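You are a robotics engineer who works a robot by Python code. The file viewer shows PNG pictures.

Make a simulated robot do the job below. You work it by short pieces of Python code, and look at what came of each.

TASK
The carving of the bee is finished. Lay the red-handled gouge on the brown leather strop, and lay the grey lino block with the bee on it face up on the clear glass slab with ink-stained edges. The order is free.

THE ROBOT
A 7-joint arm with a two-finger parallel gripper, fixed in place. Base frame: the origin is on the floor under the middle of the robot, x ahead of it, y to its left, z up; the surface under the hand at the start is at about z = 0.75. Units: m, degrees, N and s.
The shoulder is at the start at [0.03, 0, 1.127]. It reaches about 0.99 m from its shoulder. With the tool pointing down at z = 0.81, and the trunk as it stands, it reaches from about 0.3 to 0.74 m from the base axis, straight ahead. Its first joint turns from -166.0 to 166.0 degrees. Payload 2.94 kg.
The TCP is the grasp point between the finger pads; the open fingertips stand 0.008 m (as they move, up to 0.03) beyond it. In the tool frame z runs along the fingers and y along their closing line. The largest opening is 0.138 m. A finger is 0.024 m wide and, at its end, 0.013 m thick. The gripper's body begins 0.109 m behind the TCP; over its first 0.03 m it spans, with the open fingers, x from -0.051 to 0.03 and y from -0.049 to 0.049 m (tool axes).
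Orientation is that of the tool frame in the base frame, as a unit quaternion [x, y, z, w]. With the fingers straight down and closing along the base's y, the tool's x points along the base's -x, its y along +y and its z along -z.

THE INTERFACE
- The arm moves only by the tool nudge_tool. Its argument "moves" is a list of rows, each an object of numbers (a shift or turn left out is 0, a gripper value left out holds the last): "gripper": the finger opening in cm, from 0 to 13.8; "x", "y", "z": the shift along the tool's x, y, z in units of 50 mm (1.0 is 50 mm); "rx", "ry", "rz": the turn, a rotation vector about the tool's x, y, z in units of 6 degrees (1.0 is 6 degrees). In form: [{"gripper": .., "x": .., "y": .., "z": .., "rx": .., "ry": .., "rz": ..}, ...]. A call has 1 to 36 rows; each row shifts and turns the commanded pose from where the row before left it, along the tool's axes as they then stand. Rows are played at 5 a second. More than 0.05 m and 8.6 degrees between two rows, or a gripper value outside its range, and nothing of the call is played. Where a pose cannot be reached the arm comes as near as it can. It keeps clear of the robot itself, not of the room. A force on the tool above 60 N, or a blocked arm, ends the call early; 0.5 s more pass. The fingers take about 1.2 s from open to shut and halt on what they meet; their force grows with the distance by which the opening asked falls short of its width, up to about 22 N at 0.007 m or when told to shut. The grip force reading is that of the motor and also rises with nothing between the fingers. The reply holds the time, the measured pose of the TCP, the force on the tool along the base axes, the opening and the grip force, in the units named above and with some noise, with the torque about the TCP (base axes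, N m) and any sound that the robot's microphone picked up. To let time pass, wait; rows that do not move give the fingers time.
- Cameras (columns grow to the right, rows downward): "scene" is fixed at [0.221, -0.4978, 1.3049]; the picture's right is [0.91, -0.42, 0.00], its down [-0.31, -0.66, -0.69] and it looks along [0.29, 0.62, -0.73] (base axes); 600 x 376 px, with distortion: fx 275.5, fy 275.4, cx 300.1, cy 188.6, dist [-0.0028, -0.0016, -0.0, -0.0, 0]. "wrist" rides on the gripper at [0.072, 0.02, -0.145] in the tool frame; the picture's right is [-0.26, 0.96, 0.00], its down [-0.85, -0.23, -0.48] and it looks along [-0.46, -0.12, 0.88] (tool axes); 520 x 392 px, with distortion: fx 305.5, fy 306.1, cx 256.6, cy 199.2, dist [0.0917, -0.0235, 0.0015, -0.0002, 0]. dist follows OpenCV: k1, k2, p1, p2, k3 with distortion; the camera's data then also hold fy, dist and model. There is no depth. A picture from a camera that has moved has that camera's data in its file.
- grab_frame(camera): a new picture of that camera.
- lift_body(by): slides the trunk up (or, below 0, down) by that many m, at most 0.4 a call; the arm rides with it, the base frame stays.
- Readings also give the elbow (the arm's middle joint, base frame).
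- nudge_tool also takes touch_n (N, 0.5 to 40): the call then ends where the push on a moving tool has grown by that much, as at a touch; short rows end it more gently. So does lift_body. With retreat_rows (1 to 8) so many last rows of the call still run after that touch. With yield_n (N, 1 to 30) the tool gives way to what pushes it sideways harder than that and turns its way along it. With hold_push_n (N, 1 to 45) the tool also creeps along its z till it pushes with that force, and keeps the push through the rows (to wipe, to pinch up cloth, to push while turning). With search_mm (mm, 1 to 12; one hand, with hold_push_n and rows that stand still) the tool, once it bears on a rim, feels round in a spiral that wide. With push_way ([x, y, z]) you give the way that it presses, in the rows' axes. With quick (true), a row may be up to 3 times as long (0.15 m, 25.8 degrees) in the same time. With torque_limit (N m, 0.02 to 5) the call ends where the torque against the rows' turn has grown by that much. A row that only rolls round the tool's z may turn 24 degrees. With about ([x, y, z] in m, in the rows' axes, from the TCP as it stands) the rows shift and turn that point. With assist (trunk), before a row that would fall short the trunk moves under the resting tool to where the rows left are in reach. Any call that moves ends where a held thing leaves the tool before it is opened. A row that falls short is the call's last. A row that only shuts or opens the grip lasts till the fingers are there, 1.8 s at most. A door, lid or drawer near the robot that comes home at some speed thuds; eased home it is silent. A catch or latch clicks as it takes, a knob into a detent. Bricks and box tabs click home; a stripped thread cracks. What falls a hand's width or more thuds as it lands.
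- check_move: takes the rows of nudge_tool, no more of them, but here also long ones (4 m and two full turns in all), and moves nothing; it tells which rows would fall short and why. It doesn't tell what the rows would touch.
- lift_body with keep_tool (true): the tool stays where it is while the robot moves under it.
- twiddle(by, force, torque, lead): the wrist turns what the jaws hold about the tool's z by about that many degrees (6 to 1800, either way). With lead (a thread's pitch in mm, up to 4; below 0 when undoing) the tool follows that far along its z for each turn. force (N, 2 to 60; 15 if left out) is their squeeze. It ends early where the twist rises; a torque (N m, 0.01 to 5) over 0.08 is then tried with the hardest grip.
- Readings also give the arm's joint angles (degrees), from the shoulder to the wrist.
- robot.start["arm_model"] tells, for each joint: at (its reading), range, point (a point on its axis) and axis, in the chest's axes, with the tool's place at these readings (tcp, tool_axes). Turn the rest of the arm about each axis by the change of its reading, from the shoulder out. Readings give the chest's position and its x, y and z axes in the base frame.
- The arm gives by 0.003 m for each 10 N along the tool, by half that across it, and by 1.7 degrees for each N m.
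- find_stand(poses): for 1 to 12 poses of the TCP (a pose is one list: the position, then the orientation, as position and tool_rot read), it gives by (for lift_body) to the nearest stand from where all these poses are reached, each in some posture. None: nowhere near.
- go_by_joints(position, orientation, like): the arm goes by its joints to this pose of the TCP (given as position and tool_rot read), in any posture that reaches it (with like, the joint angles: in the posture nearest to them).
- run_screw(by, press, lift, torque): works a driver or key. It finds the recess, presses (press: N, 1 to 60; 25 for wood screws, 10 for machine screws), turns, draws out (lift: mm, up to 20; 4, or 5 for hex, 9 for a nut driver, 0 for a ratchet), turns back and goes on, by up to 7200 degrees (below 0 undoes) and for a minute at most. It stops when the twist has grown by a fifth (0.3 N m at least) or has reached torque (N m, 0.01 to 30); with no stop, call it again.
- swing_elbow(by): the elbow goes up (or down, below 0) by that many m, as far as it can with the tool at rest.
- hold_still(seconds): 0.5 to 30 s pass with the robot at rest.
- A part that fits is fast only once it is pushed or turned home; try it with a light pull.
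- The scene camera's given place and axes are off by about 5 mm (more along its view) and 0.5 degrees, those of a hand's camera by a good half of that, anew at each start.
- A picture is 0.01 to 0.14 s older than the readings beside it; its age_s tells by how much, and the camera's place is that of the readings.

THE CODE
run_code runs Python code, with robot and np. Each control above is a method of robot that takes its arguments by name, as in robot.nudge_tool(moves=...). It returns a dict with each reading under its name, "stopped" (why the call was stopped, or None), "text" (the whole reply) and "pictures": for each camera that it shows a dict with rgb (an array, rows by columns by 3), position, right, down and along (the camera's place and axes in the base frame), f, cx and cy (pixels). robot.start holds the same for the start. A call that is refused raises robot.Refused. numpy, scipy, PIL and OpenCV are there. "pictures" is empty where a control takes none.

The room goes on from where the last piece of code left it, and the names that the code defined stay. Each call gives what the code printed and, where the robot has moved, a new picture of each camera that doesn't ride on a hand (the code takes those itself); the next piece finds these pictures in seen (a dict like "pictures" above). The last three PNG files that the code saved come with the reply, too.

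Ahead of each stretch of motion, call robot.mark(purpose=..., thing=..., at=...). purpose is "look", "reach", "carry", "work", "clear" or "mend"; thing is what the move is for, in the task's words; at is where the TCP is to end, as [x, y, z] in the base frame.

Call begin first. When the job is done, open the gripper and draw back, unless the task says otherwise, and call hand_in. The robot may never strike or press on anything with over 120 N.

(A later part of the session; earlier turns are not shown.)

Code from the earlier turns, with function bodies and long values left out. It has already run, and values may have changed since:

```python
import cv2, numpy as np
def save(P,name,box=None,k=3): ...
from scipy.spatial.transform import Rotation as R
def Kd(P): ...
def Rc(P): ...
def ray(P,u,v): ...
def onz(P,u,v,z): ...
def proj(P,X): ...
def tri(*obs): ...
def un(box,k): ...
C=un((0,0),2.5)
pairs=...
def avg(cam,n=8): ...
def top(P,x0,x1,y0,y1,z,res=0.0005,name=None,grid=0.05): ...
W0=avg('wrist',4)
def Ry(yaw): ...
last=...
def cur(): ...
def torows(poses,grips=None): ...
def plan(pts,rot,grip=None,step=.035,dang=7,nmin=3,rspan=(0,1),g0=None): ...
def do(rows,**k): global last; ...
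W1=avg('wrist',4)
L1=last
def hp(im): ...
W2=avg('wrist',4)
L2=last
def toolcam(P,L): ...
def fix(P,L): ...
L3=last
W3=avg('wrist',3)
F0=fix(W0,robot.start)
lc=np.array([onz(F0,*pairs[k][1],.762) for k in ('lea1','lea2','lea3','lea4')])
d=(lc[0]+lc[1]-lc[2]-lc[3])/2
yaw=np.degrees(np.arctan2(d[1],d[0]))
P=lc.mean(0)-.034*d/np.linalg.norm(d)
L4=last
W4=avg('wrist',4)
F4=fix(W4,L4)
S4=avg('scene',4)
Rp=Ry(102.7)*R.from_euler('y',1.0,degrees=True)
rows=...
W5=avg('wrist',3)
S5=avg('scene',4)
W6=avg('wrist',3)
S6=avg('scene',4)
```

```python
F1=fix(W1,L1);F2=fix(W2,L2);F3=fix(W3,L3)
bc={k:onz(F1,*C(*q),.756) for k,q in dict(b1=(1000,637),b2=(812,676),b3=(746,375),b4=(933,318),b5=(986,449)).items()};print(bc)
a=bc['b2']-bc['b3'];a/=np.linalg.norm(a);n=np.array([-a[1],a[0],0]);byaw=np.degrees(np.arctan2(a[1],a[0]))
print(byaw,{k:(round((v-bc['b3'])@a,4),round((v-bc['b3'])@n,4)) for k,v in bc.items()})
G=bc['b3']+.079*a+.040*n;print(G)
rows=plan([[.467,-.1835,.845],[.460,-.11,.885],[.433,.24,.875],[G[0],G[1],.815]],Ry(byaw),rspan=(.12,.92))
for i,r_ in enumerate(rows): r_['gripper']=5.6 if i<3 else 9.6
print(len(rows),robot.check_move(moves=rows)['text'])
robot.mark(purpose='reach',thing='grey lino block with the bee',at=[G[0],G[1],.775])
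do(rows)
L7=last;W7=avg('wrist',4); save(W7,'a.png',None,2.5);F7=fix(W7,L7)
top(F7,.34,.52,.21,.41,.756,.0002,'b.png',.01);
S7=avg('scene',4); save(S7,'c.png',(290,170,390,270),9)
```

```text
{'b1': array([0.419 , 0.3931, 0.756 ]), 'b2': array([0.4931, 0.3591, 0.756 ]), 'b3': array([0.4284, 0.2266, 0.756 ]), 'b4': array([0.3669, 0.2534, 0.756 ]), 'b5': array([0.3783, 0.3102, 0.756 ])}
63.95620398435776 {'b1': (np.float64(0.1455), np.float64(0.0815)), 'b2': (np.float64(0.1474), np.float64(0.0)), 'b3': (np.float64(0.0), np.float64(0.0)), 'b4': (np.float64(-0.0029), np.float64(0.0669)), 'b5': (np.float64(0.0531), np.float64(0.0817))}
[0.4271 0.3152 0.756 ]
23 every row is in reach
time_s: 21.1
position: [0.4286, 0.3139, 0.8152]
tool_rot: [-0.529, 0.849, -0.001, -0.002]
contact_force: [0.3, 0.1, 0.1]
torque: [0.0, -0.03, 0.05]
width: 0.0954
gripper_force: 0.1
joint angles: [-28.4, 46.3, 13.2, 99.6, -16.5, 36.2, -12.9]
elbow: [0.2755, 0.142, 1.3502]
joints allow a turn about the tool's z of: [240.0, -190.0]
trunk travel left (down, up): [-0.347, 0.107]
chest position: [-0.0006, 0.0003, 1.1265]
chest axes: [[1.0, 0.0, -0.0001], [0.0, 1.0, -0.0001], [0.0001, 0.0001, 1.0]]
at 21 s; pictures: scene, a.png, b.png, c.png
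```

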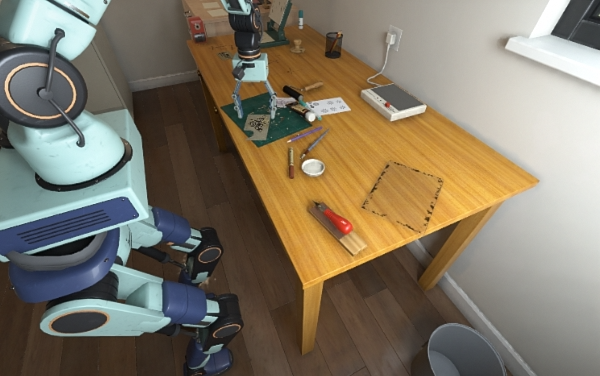

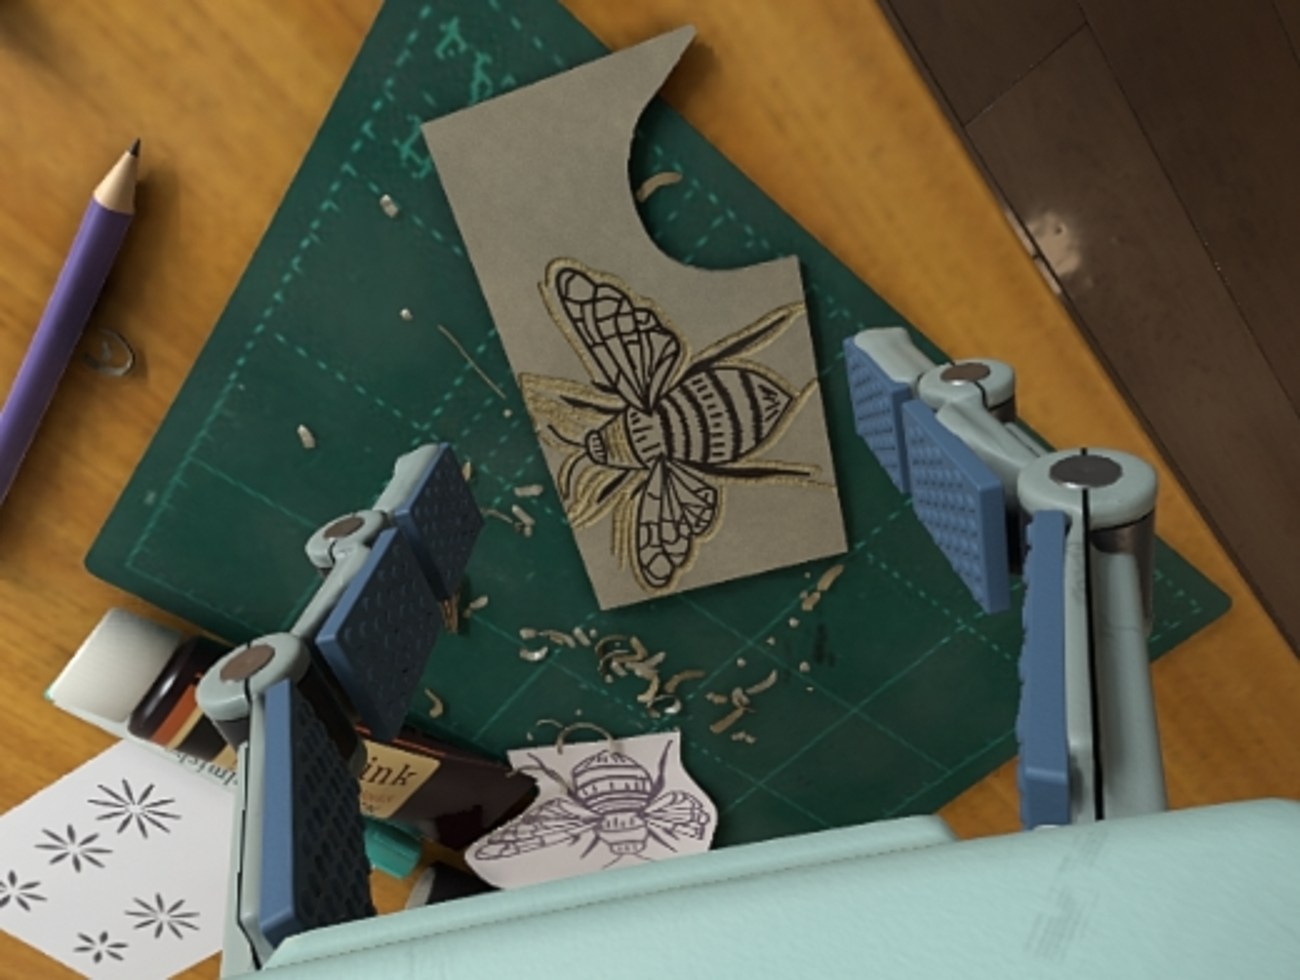

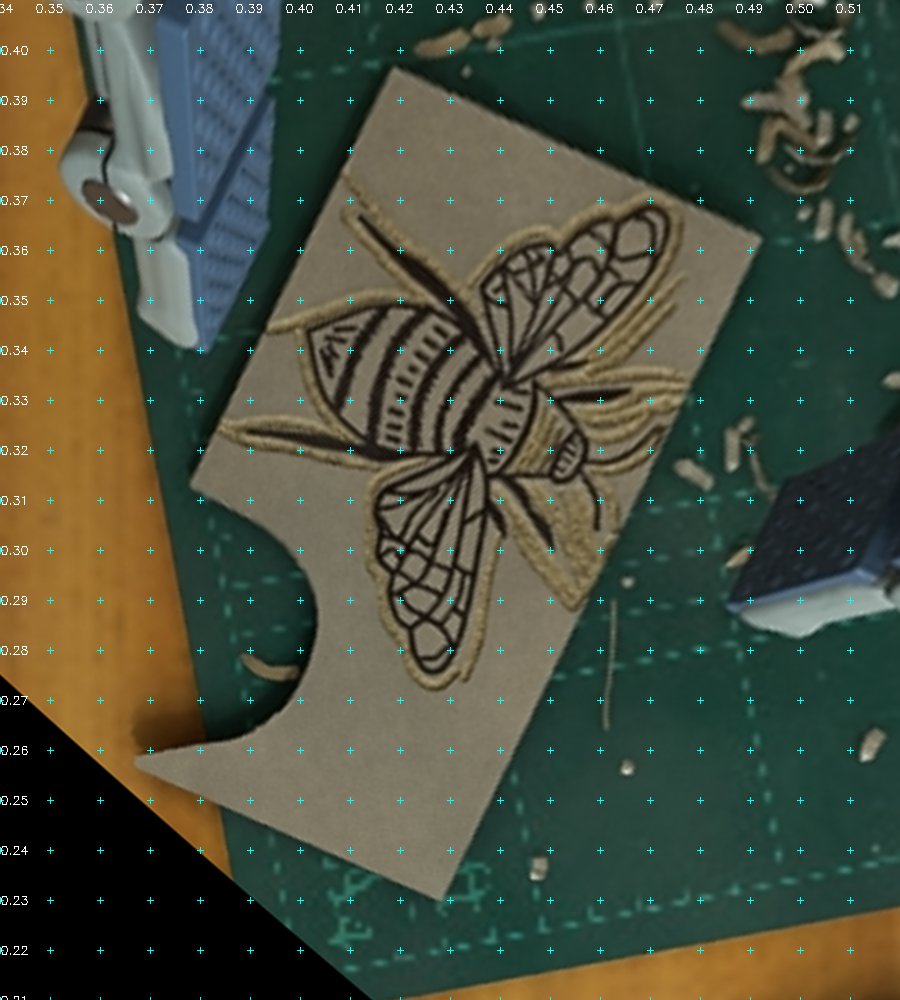

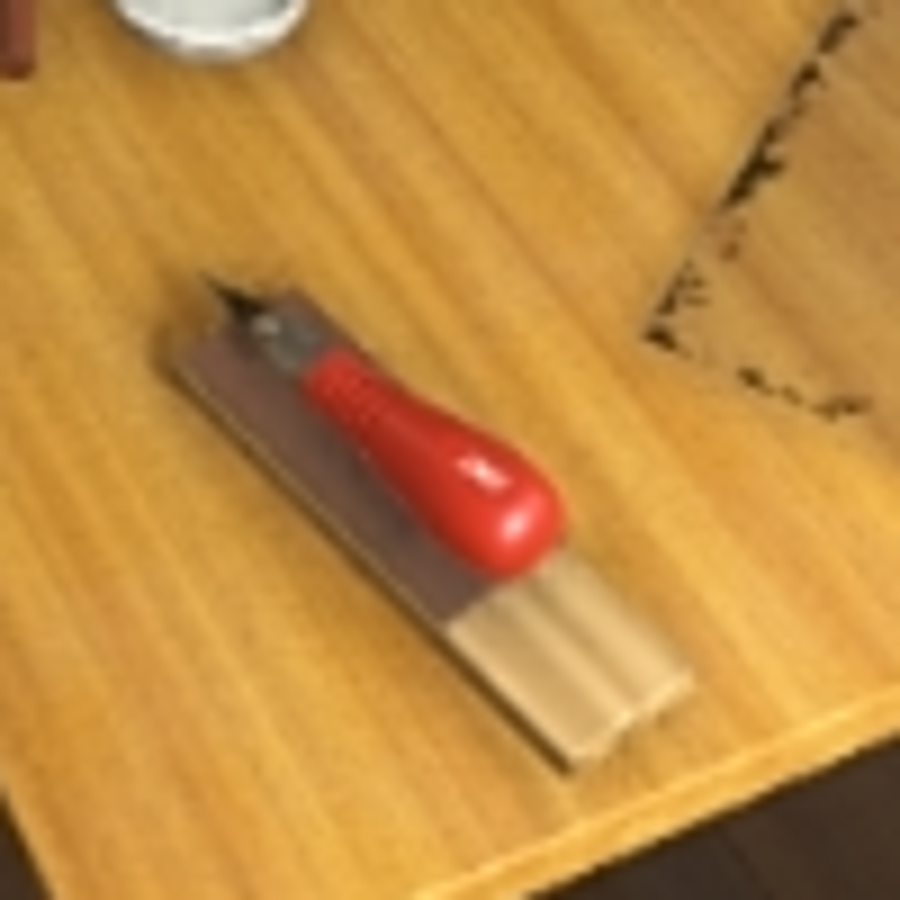

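```python
for k,obs in {'b1':[(F1,C(1000,637)),(F7,C(847,550))],'b2':[(F1,C(812,676)),(F2,C(821,786)),(F7,C(601,610))],'b3':[(F1,C(746,375)),(F7,C(421,125))],'b4':[(F1,C(933,319)),(F7,C(693,26))],'b5':[(F1,C(986,449)),(F7,C(798,256))],
 'chip':[(F1,C(624,558)),(F3,C(608,725)),(F7,C(306,436))],'matc':[(F1,C(456,642)),(F7,C(86,566))]}.items():
    print(k,*tri(*[(P,*q) for P,q in obs]))
for name,bx in {'bee':(.41,.46,.30,.36),'matR':(.48,.56,.235,.275),'matF':(.44,.49,.395,.44),'matN':(.395,.425,.208,.228)}.items():
  out=[]
  for z in np.arange(.744,.768,.0005):
    a_=hp(top(F1,*bx,z,.0003,grid=0));b_=hp(top(F7,*bx,z,.0003,grid=0)); out.append((np.corrcoef(a_.ravel(),b_.ravel())[0,1],z))
  print(name,max(out))
TC=toolcam(F7,L7)
for z in (.019,.021,.023): print(z,[onz(TC,*C(*q),z) for q in [(844,340),(448,443),(484,519)]])
save(W3,'a.png',(330,160,460,300),7)
sc=np.array([onz(F0,*pairs[k][1],.756) for k in ('slab1','slab2','slab3','slab4')]);print(sc,sc.mean(0))
d=(sc[1]+sc[2]-sc[0]-sc[3])/2;print(np.degrees(np.arctan2(d[1],d[0])),np.linalg.norm(d),np.linalg.norm(sc[1]-sc[2]))
print(robot.check_move(moves=torows([([.68,-.145,.86],Ry(34.5)),([.68,-.148,.78],Ry(34.5))]))['text'])
```

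```text
b1 [0.4201 0.4034 0.7455] [0.0002, 0.0002]
b2 [0.4947 0.3647 0.7508] [0.0011, 0.0009, 0.0005]
b3 [0.4294 0.2291 0.749 ] [0.0001, 0.0001]
b4 [0.3662 0.2574 0.7477] [0.0, 0.0]
b5 [0.3776 0.3158 0.7476] [0.0002, 0.0002]
chip [0.5176 0.2607 0.7501] [0.0016, 0.0013, 0.0004]
matc [0.6081 0.2441 0.7463] [0.0005, 0.0005]
bee (np.float64(0.9071825772237874), np.float64(0.7474999999999996))
matR (np.float64(0.8100743854182462), np.float64(0.7469999999999997))
matF (np.float64(0.7839270690899046), np.float64(0.744))
matN (np.float64(0.44765174067013347), np.float64(0.7459999999999998))
0.019 [array([0.0119, 0.0468, 0.019 ]), array([ 0.0117, -0.0464,  0.019 ]), array([-0.0099, -0.0457,  0.019 ])]
0.021 [array([0.0112, 0.0471, 0.021 ]), array([ 0.0109, -0.0472,  0.021 ]), array([-0.0108, -0.0464,  0.021 ])]
0.023 [array([0.0105, 0.0475, 0.023 ]), array([ 0.0102, -0.048 ,  0.023 ]), array([-0.0118, -0.0472,  0.023 ])]
[[ 0.5499 -0.1496  0.756 ]
 [ 0.7266 -0.0268  0.756 ]
 [ 0.8136 -0.1547  0.756 ]
 [ 0.6322 -0.2642  0.756 ]] [ 0.6806 -0.1488  0.756 ]
32.97362529027271 0.2133941078289299 0.1546353894268869
every row is in reach
at 21 s; pictures: scene, a.png
```

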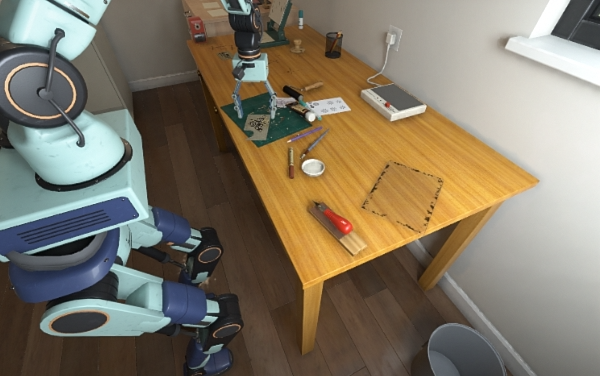

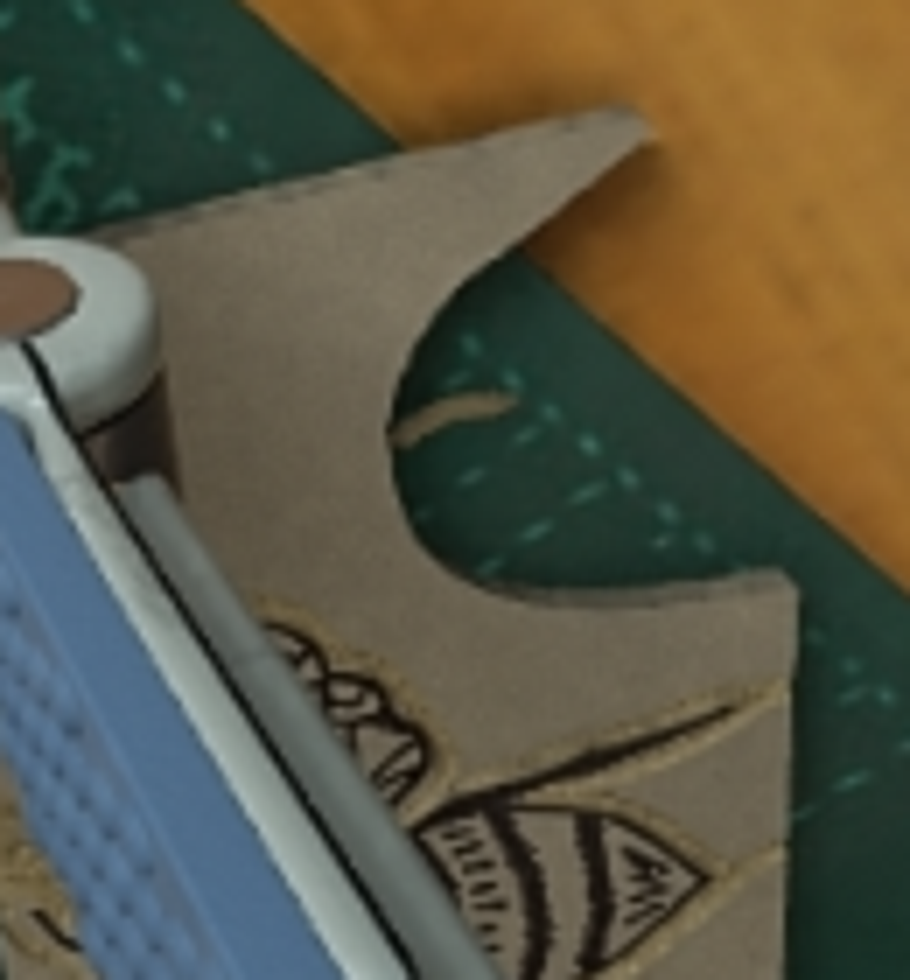

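```python
Rb=Ry(64.0);G=np.array([.426,.3172])
robot.mark(purpose='reach',thing='grey lino block with the bee',at=[G[0],G[1],.775])
# the commanded pose lies about (-1.3,+1.0) mm from the measured one
Gc=G+np.array([.0008,-.0006])
zs=[.808,.797,.787,.782]+list(np.arange(.780,.767,-.0013))
do(torows([([Gc[0],Gc[1],z],Rb) for z in zs],[9.2]*len(zs)),touch_n=2.5)
L8=last;W8=avg('wrist',4); save(W8,'a.png',None,2.5);F8=fix(W8,L8)
top(F8,.34,.52,.21,.41,.755,.0002,'b.png',.01);
S8=avg('scene',4); save(S8,'c.png',(225,90,295,155),14)
```

```text
time_s: 24.0
position: [0.4269, 0.3174, 0.7773]
tool_rot: [-0.529, 0.848, 0.001, 0.002]
contact_force: [0.2, 0.4, 0.1]
torque: [0.0, -0.04, -0.01]
width: 0.0914
gripper_force: 0.0
joint angles: [-29.6, 50.8, 11.9, 99.1, -17.5, 31.7, -11.8]
elbow: [0.2894, 0.153, 1.3268]
joints allow a turn about the tool's z of: [240.0, -190.0]
trunk travel left (down, up): [-0.347, 0.107]
chest position: [-0.0007, 0.0002, 1.1265]
chest axes: [[1.0, 0.0, 0.0001], [0.0, 1.0, 0.0], [-0.0001, 0.0, 1.0]]
stopped in row 9: the force on the tool changed by as much as was asked; the commanded pose now lies on the row's line, as far along as the tool got
at 24 s; pictures: scene, a.png, b.png, c.png
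```

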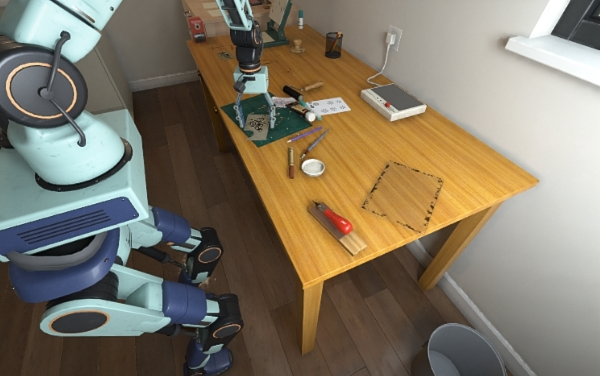

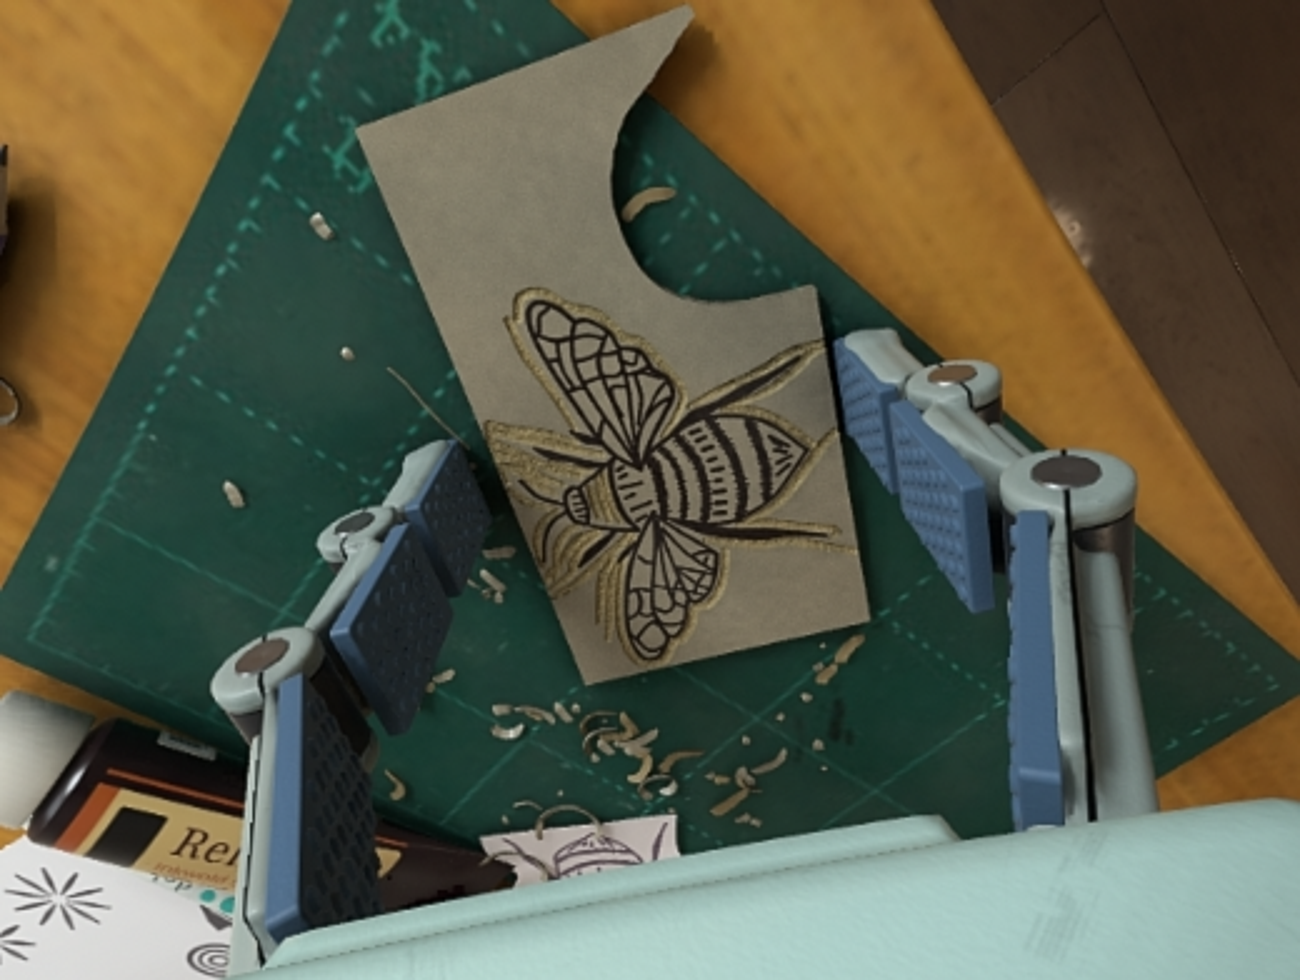

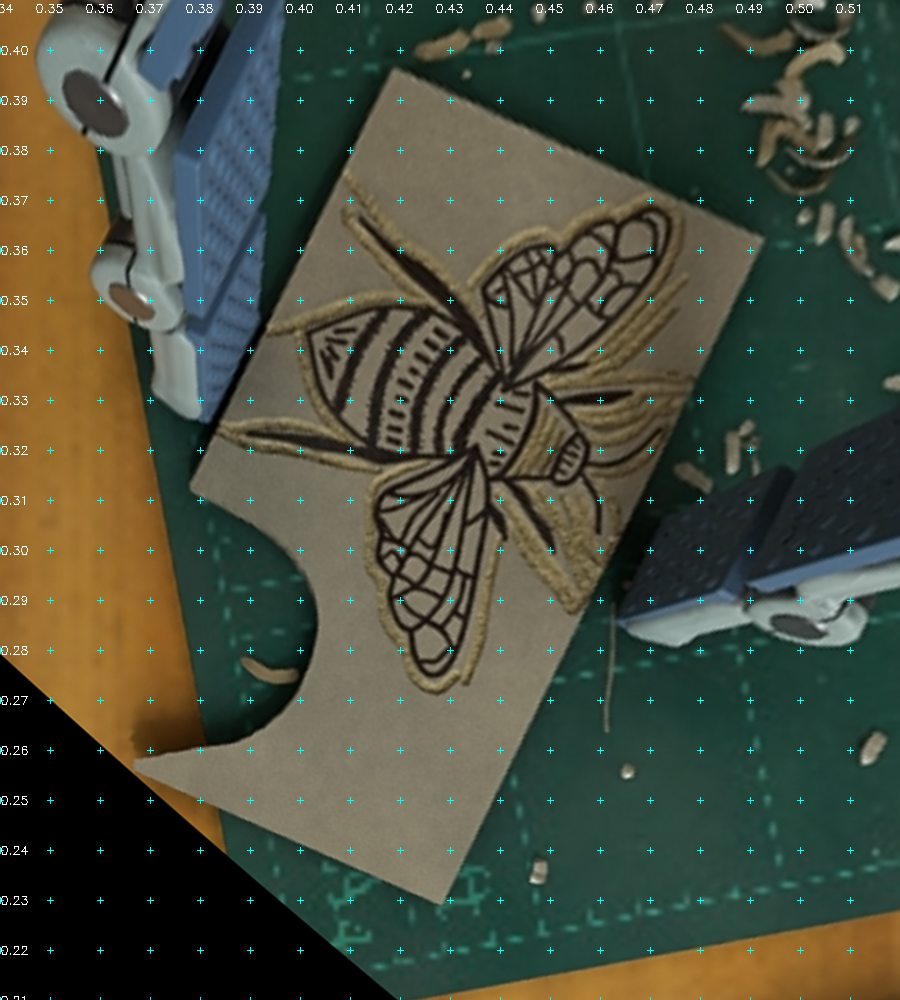

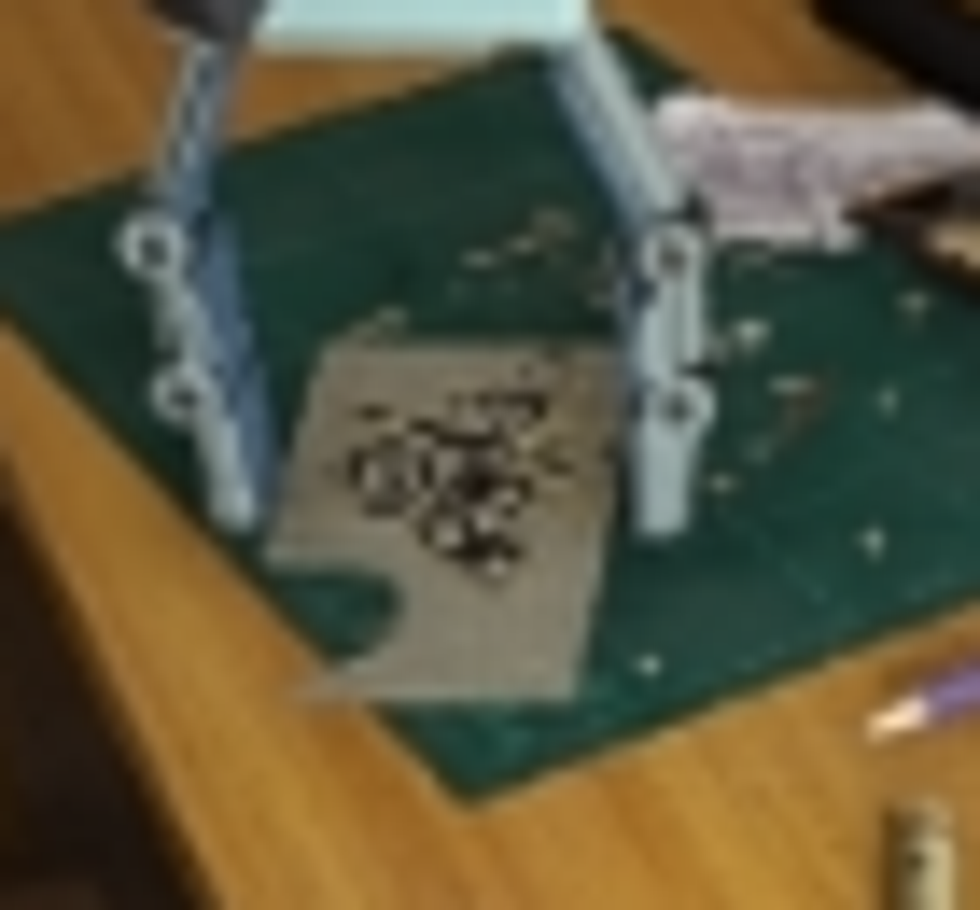

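```python
robot.mark(purpose='reach',thing='grey lino block with the bee',at=[.4269,.3174,.778])
do([dict(gripper=8.6,z=-.008),dict(gripper=8.0,z=-.012),dict(gripper=7.4),{},{},{}])
L9=last;W9=avg('wrist',4); save(W9,'a.png',None,2.5);F9=fix(W9,L9)
save(W9,'b.png',(150,110,400,250),5)
S9=avg('scene',4); save(S9,'c.png',(225,90,295,155),14)
```

```text
time_s: 25.9
position: [0.4265, 0.3172, 0.7786]
tool_rot: [-0.529, 0.848, 0.001, 0.003]
contact_force: [0.1, -0.2, 3.6]
mean force: [-0.3, 0.14, 3.17]
torque: [-0.02, 0.02, -0.02]
width: 0.0828
gripper_force: 21.1
joint angles: [-29.6, 50.5, 11.9, 99.2, -17.5, 31.8, -11.7]
elbow: [0.286, 0.1551, 1.3275]
joints allow a turn about the tool's z of: [240.0, -190.0]
trunk travel left (down, up): [-0.347, 0.107]
chest position: [-0.0009, 0.0001, 1.1265]
chest axes: [[1.0, 0.0, 0.0002], [0.0, 1.0, 0.0002], [-0.0002, -0.0002, 1.0]]
at 26 s; pictures: scene, a.png, b.png, c.png
```

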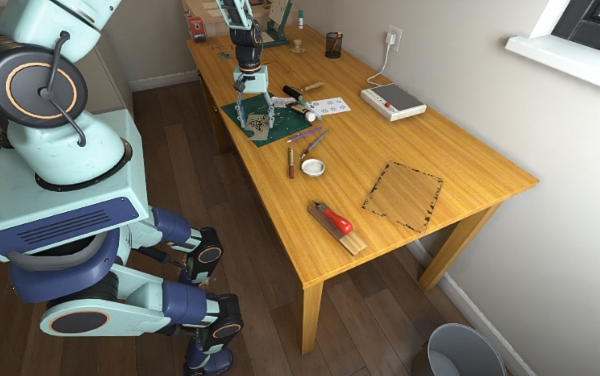

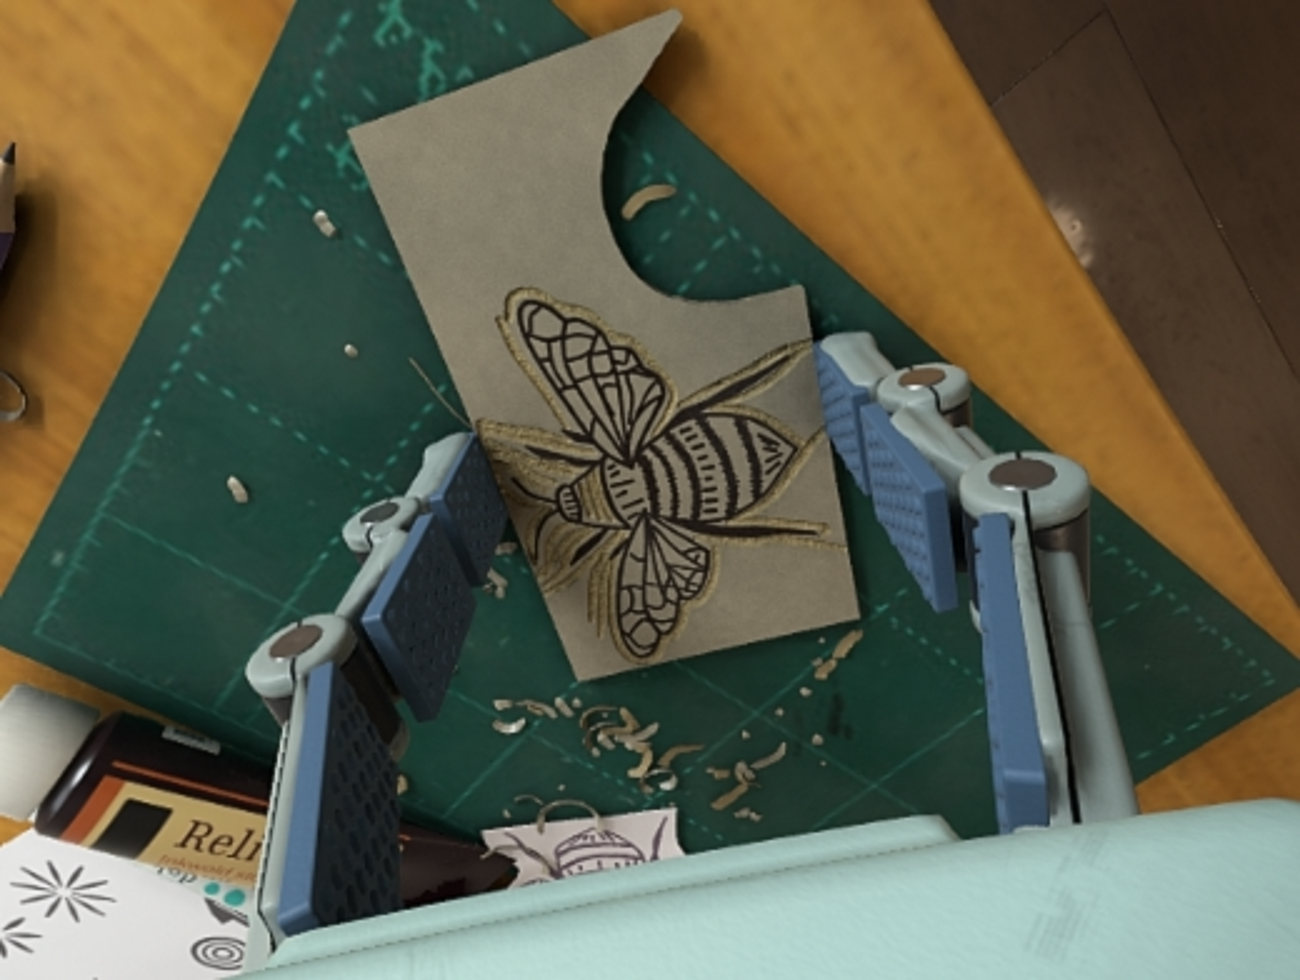

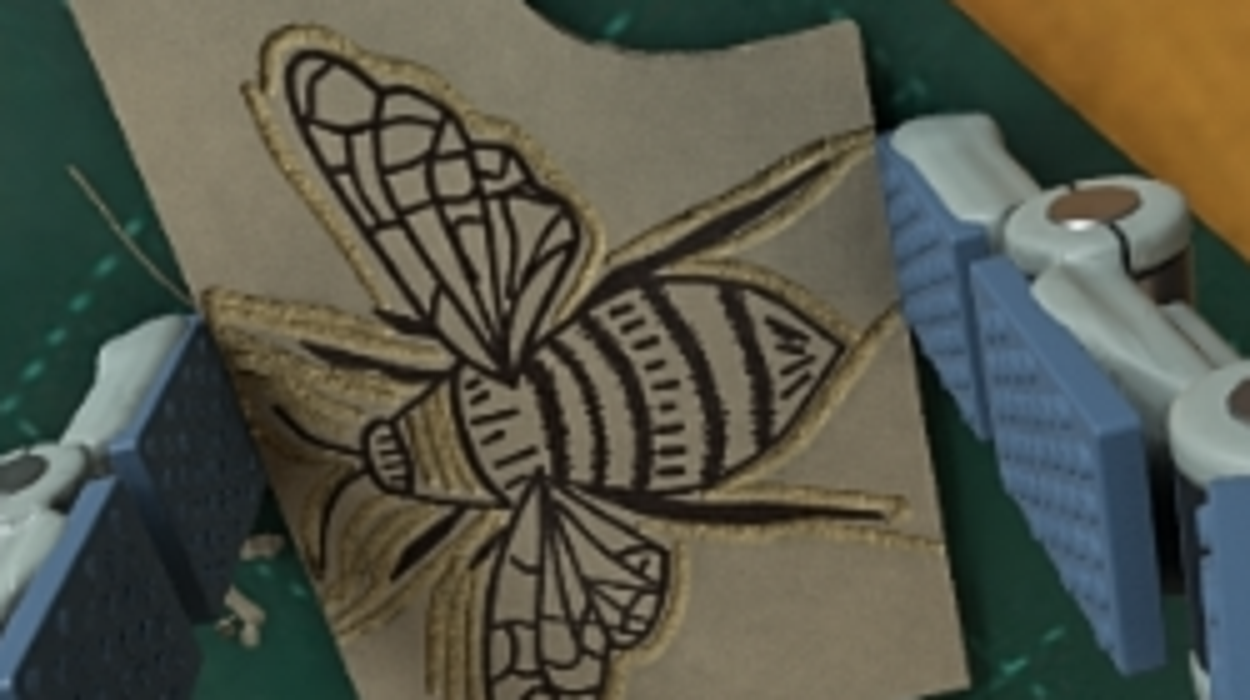

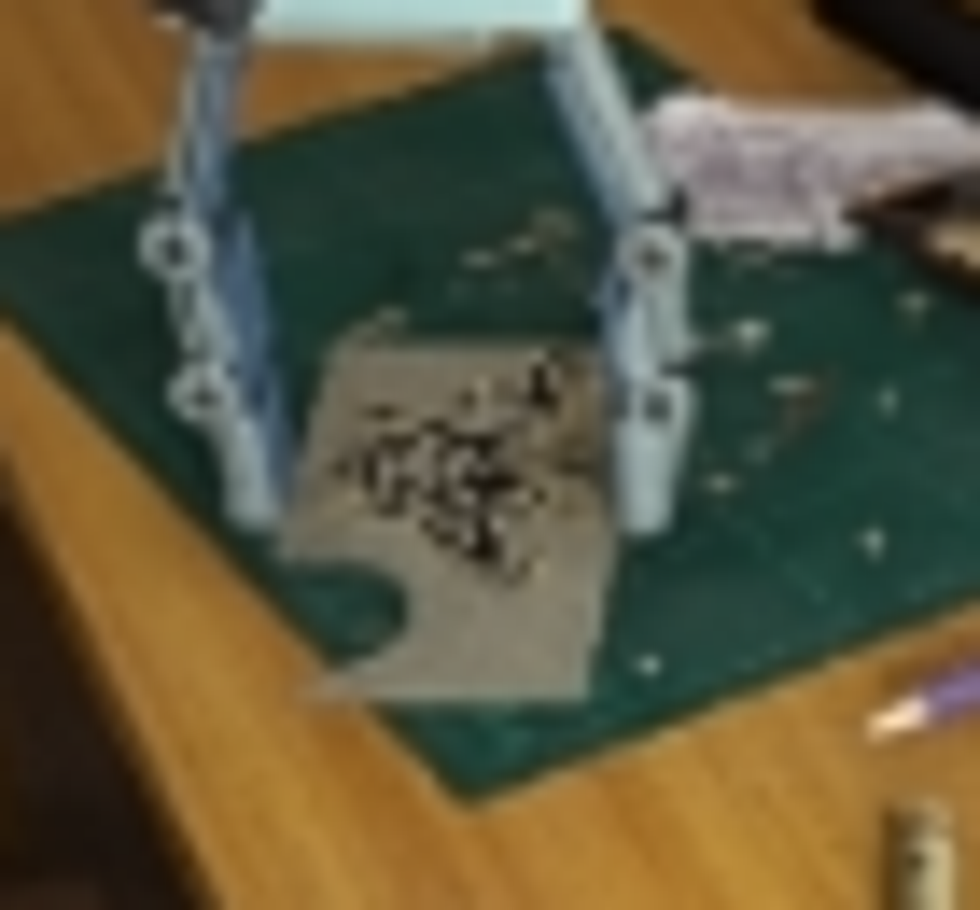

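```python
robot.mark(purpose='carry',thing='grey lino block with the bee',at=[.685,-.146,.782])
do([dict(z=-.06),dict(z=-.14),dict(z=-.2),dict(z=-.15)])
L10=last;W10=avg('wrist',4); save(W10,'a.png',None,2.5)
S10=avg('scene',4); save(S10,'c.png',(225,90,295,155),14)
```

```text
time_s: 27.1
position: [0.427, 0.3167, 0.8045]
tool_rot: [-0.529, 0.848, 0.0, 0.002]
contact_force: [0.8, 0.4, -0.1]
torque: [0.0, 0.03, 0.02]
width: 0.0828
gripper_force: 20.5
joint angles: [-28.9, 47.2, 12.8, 100.1, -16.7, 34.3, -12.3]
elbow: [0.2782, 0.1449, 1.3453]
joints allow a turn about the tool's z of: [240.0, -190.0]
trunk travel left (down, up): [-0.347, 0.107]
chest position: [-0.0006, 0.0003, 1.1264]
chest axes: [[1.0, 0.0, -0.0001], [0.0, 1.0, -0.0001], [0.0001, 0.0001, 1.0]]
at 27 s; pictures: scene, a.png, c.png
```

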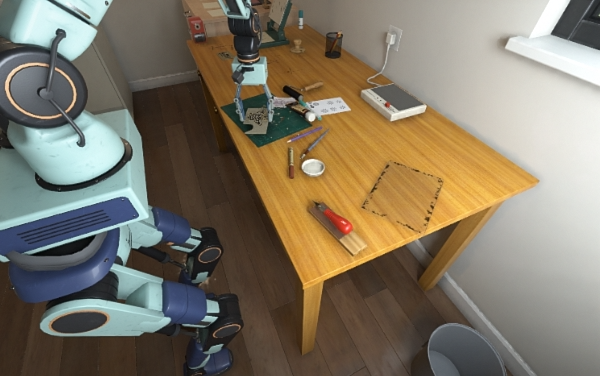

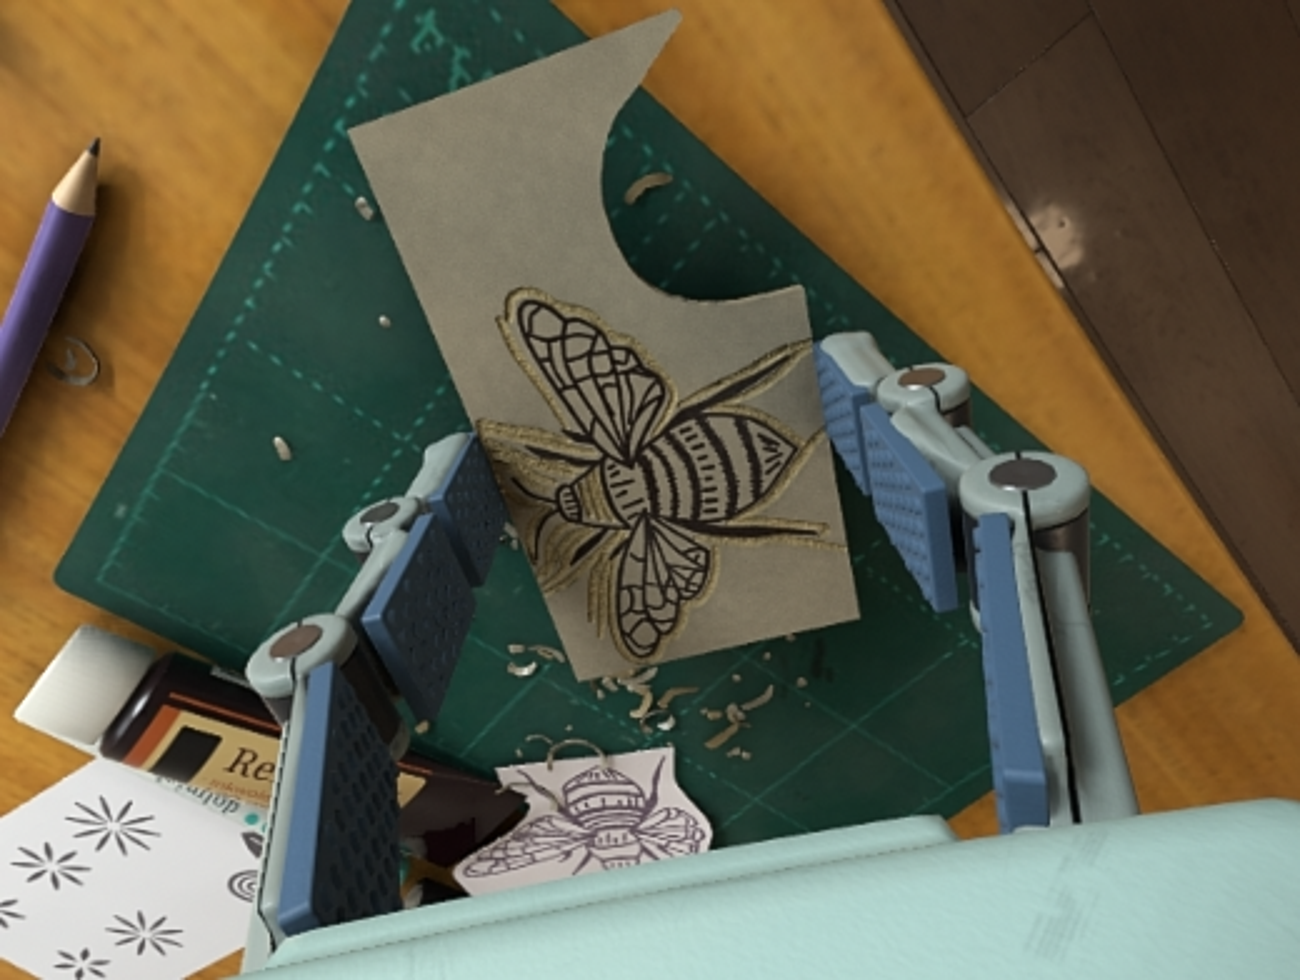

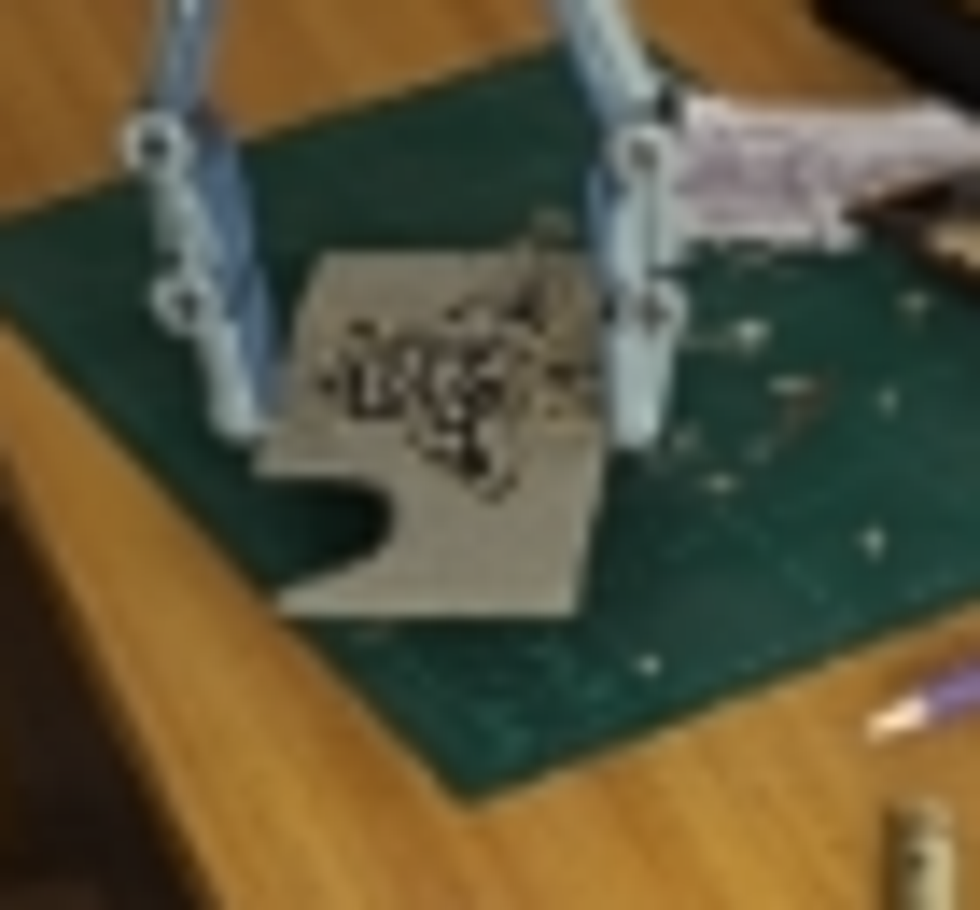

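```python
Rs=Ry(33.5)
rows=plan([[.445,.285,.838],[.53,.13,.850],[.665,-.11,.842],[.686,-.146,.812]],Rs,step=.032)
chk=robot.check_move(moves=rows)['text'];print(len(rows),chk)
if 'every row' in chk:
    do(rows)
L11=last;W11=avg('wrist',4); save(W11,'a.png',None,2.5);F11=fix(W11,L11)
top(F11,.52,.85,-.30,.0,.757,.00035,'b.png',.02);
S11=avg('scene',4); save(S11,'c.png',(340,130,470,250),8)
```

```text
21 every row is in reach
time_s: 31.7
position: [0.6859, -0.1455, 0.8116]
tool_rot: [-0.291, 0.957, 0.0, 0.003]
contact_force: [-0.3, 0.5, -0.8]
torque: [0.0, 0.0, 0.05]
width: 0.0828
gripper_force: 20.6
joint angles: [16.0, 69.3, 8.4, 50.1, -8.8, 60.9, -42.5]
elbow: [0.3642, -0.091, 1.2209]
joints allow a turn about the tool's z of: [230.0, -140.0]
trunk travel left (down, up): [-0.347, 0.107]
chest position: [-0.0006, 0.0002, 1.1265]
chest axes: [[1.0, 0.0, -0.0002], [0.0, 1.0, 0.0], [0.0002, 0.0, 1.0]]
at 32 s; pictures: scene, a.png, b.png, c.png
```

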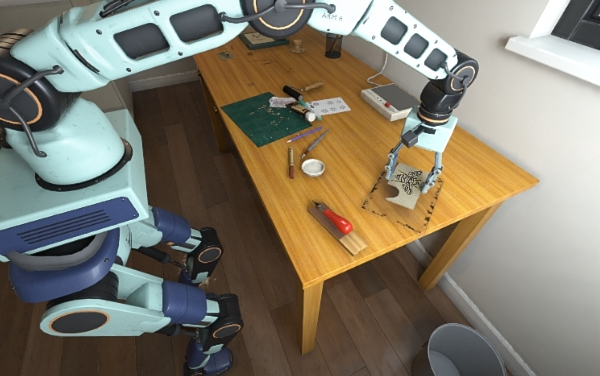

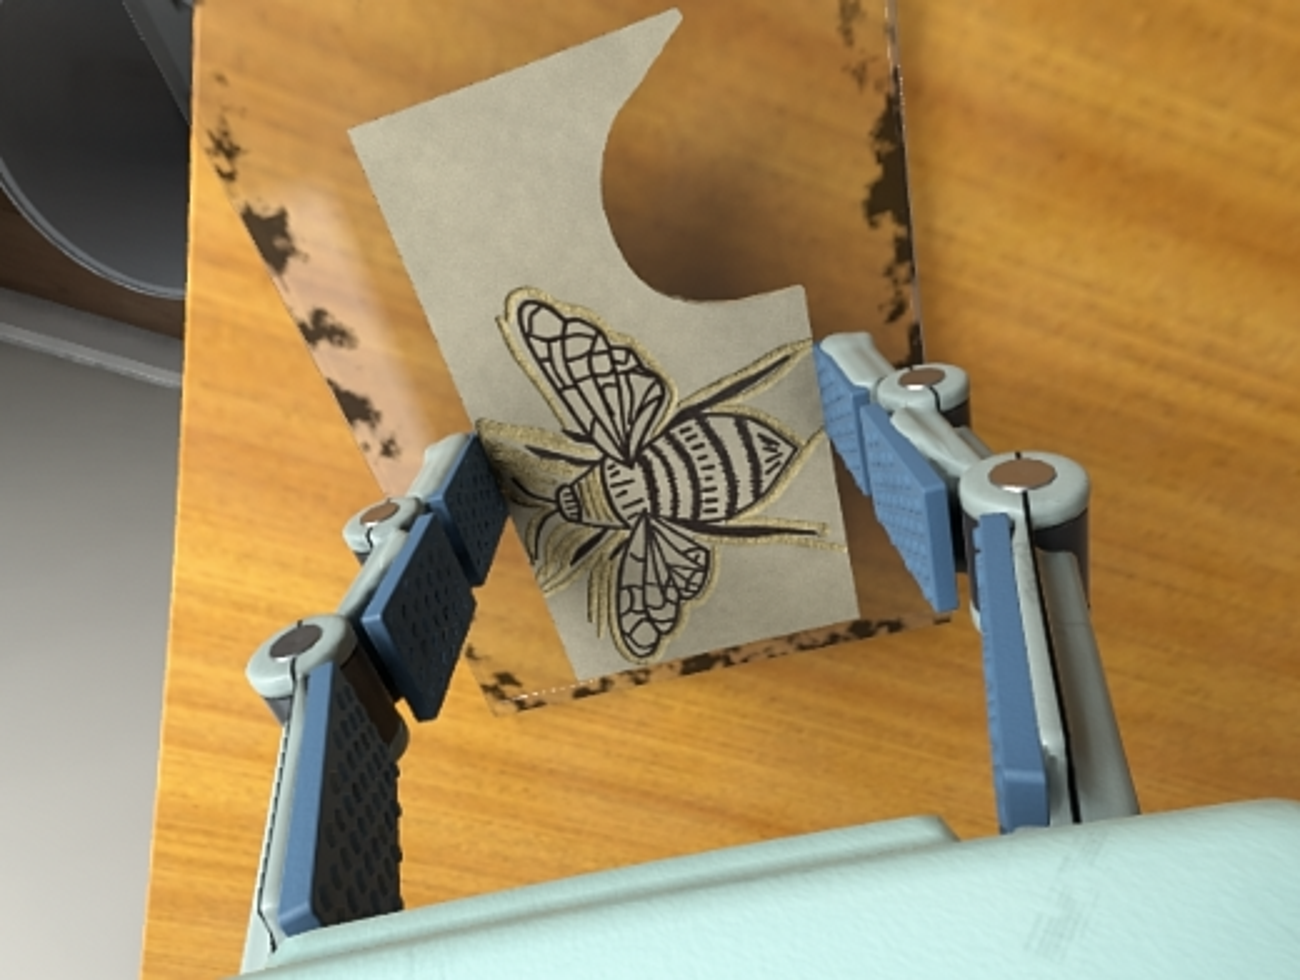

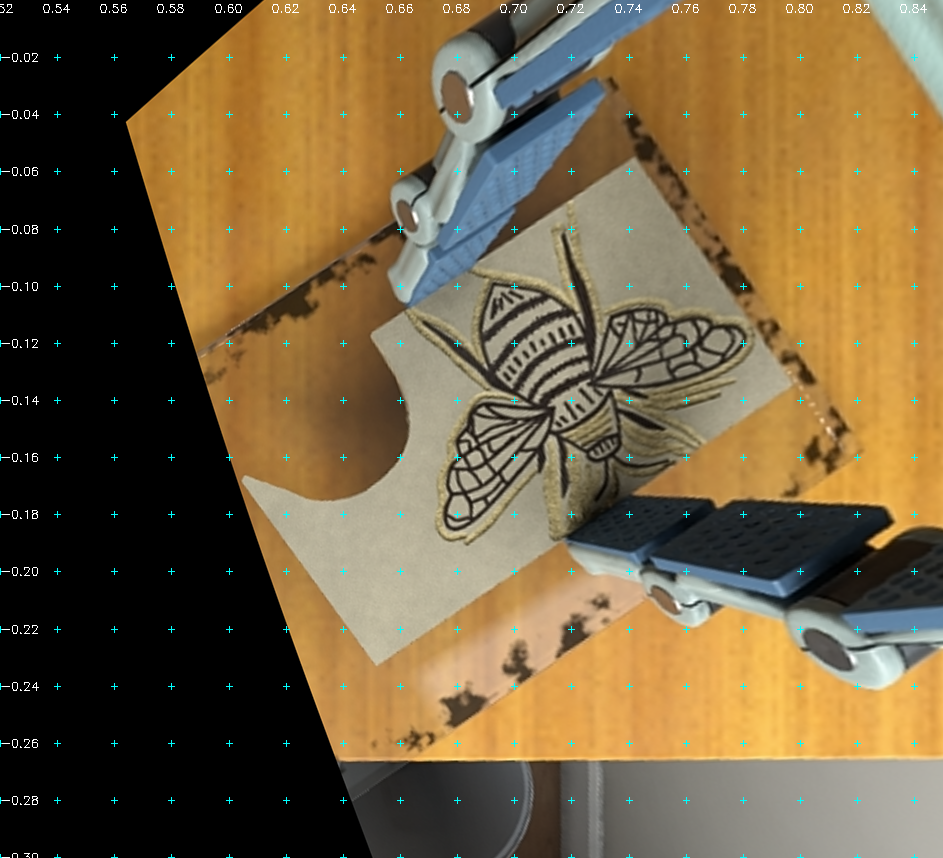

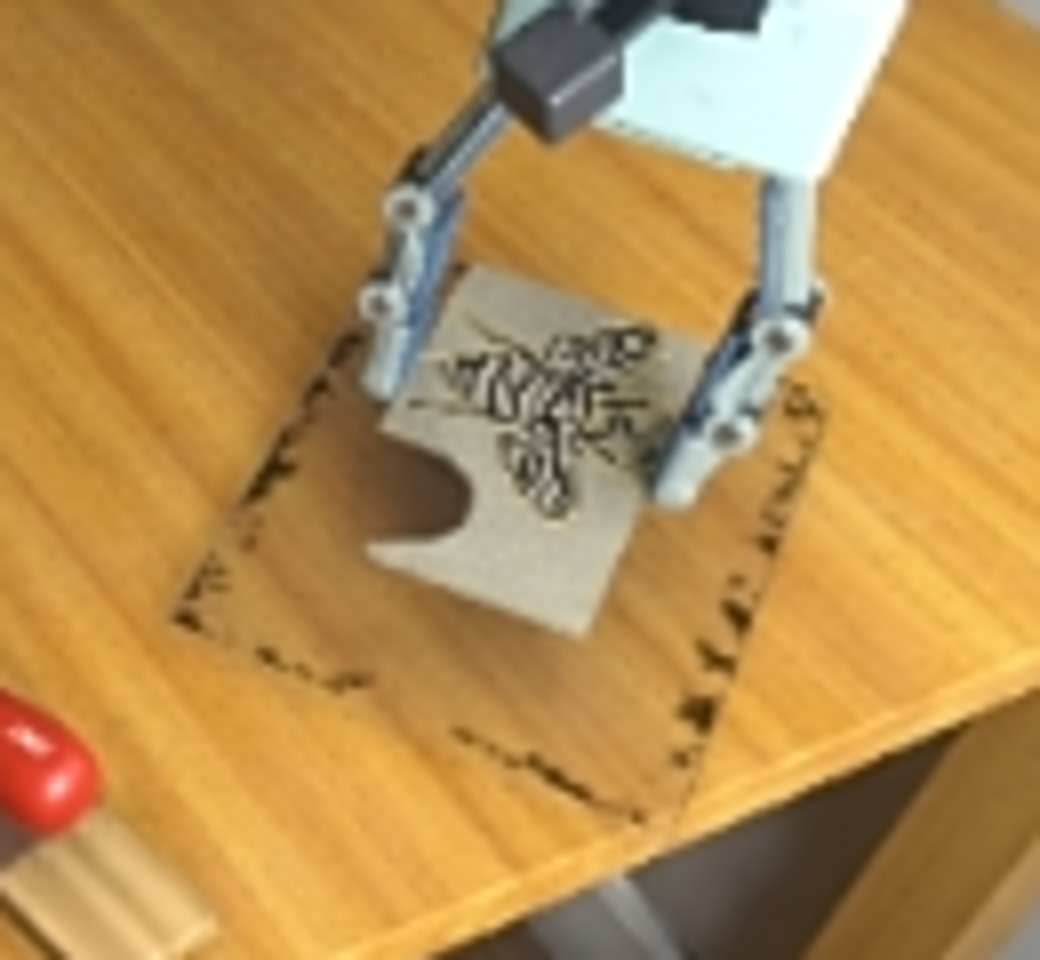

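```python
robot.mark(purpose='carry',thing='grey lino block with the bee',at=[.688,-.149,.782])
r=cur()[1]
ps=[([.687,-.147,.805],r),([.688,-.149,.796],r),([.688,-.149,.791],r)]+[([.688,-.149,z],r) for z in np.arange(.7885,.774,-.0015)]
do(torows(ps),touch_n=2.2)
L12=last;W12=avg('wrist',3); save(W12,'a.png',None,2.5)
S12=avg('scene',4); save(S12,'c.png',(340,130,470,250),8)
```

```text
time_s: 34.1
position: [0.6889, -0.1489, 0.7849]
tool_rot: [-0.291, 0.957, 0.001, 0.001]
contact_force: [-0.4, -0.5, -0.6]
torque: [-0.02, -0.05, -0.03]
width: 0.0828
gripper_force: 20.3
joint angles: [16.1, 73.1, 8.3, 46.6, -8.8, 60.8, -43.1]
elbow: [0.3704, -0.0948, 1.2006]
joints allow a turn about the tool's z of: [230.0, -140.0]
trunk travel left (down, up): [-0.347, 0.107]
chest position: [-0.0007, 0.0002, 1.1265]
chest axes: [[1.0, 0.0, 0.0], [0.0, 1.0, 0.0], [0.0, 0.0, 1.0]]
stopped in row 8: the force on the tool changed by as much as was asked; the commanded pose now lies on the row's line, as far along as the tool got
at 34 s; pictures: scene, a.png, c.png
```

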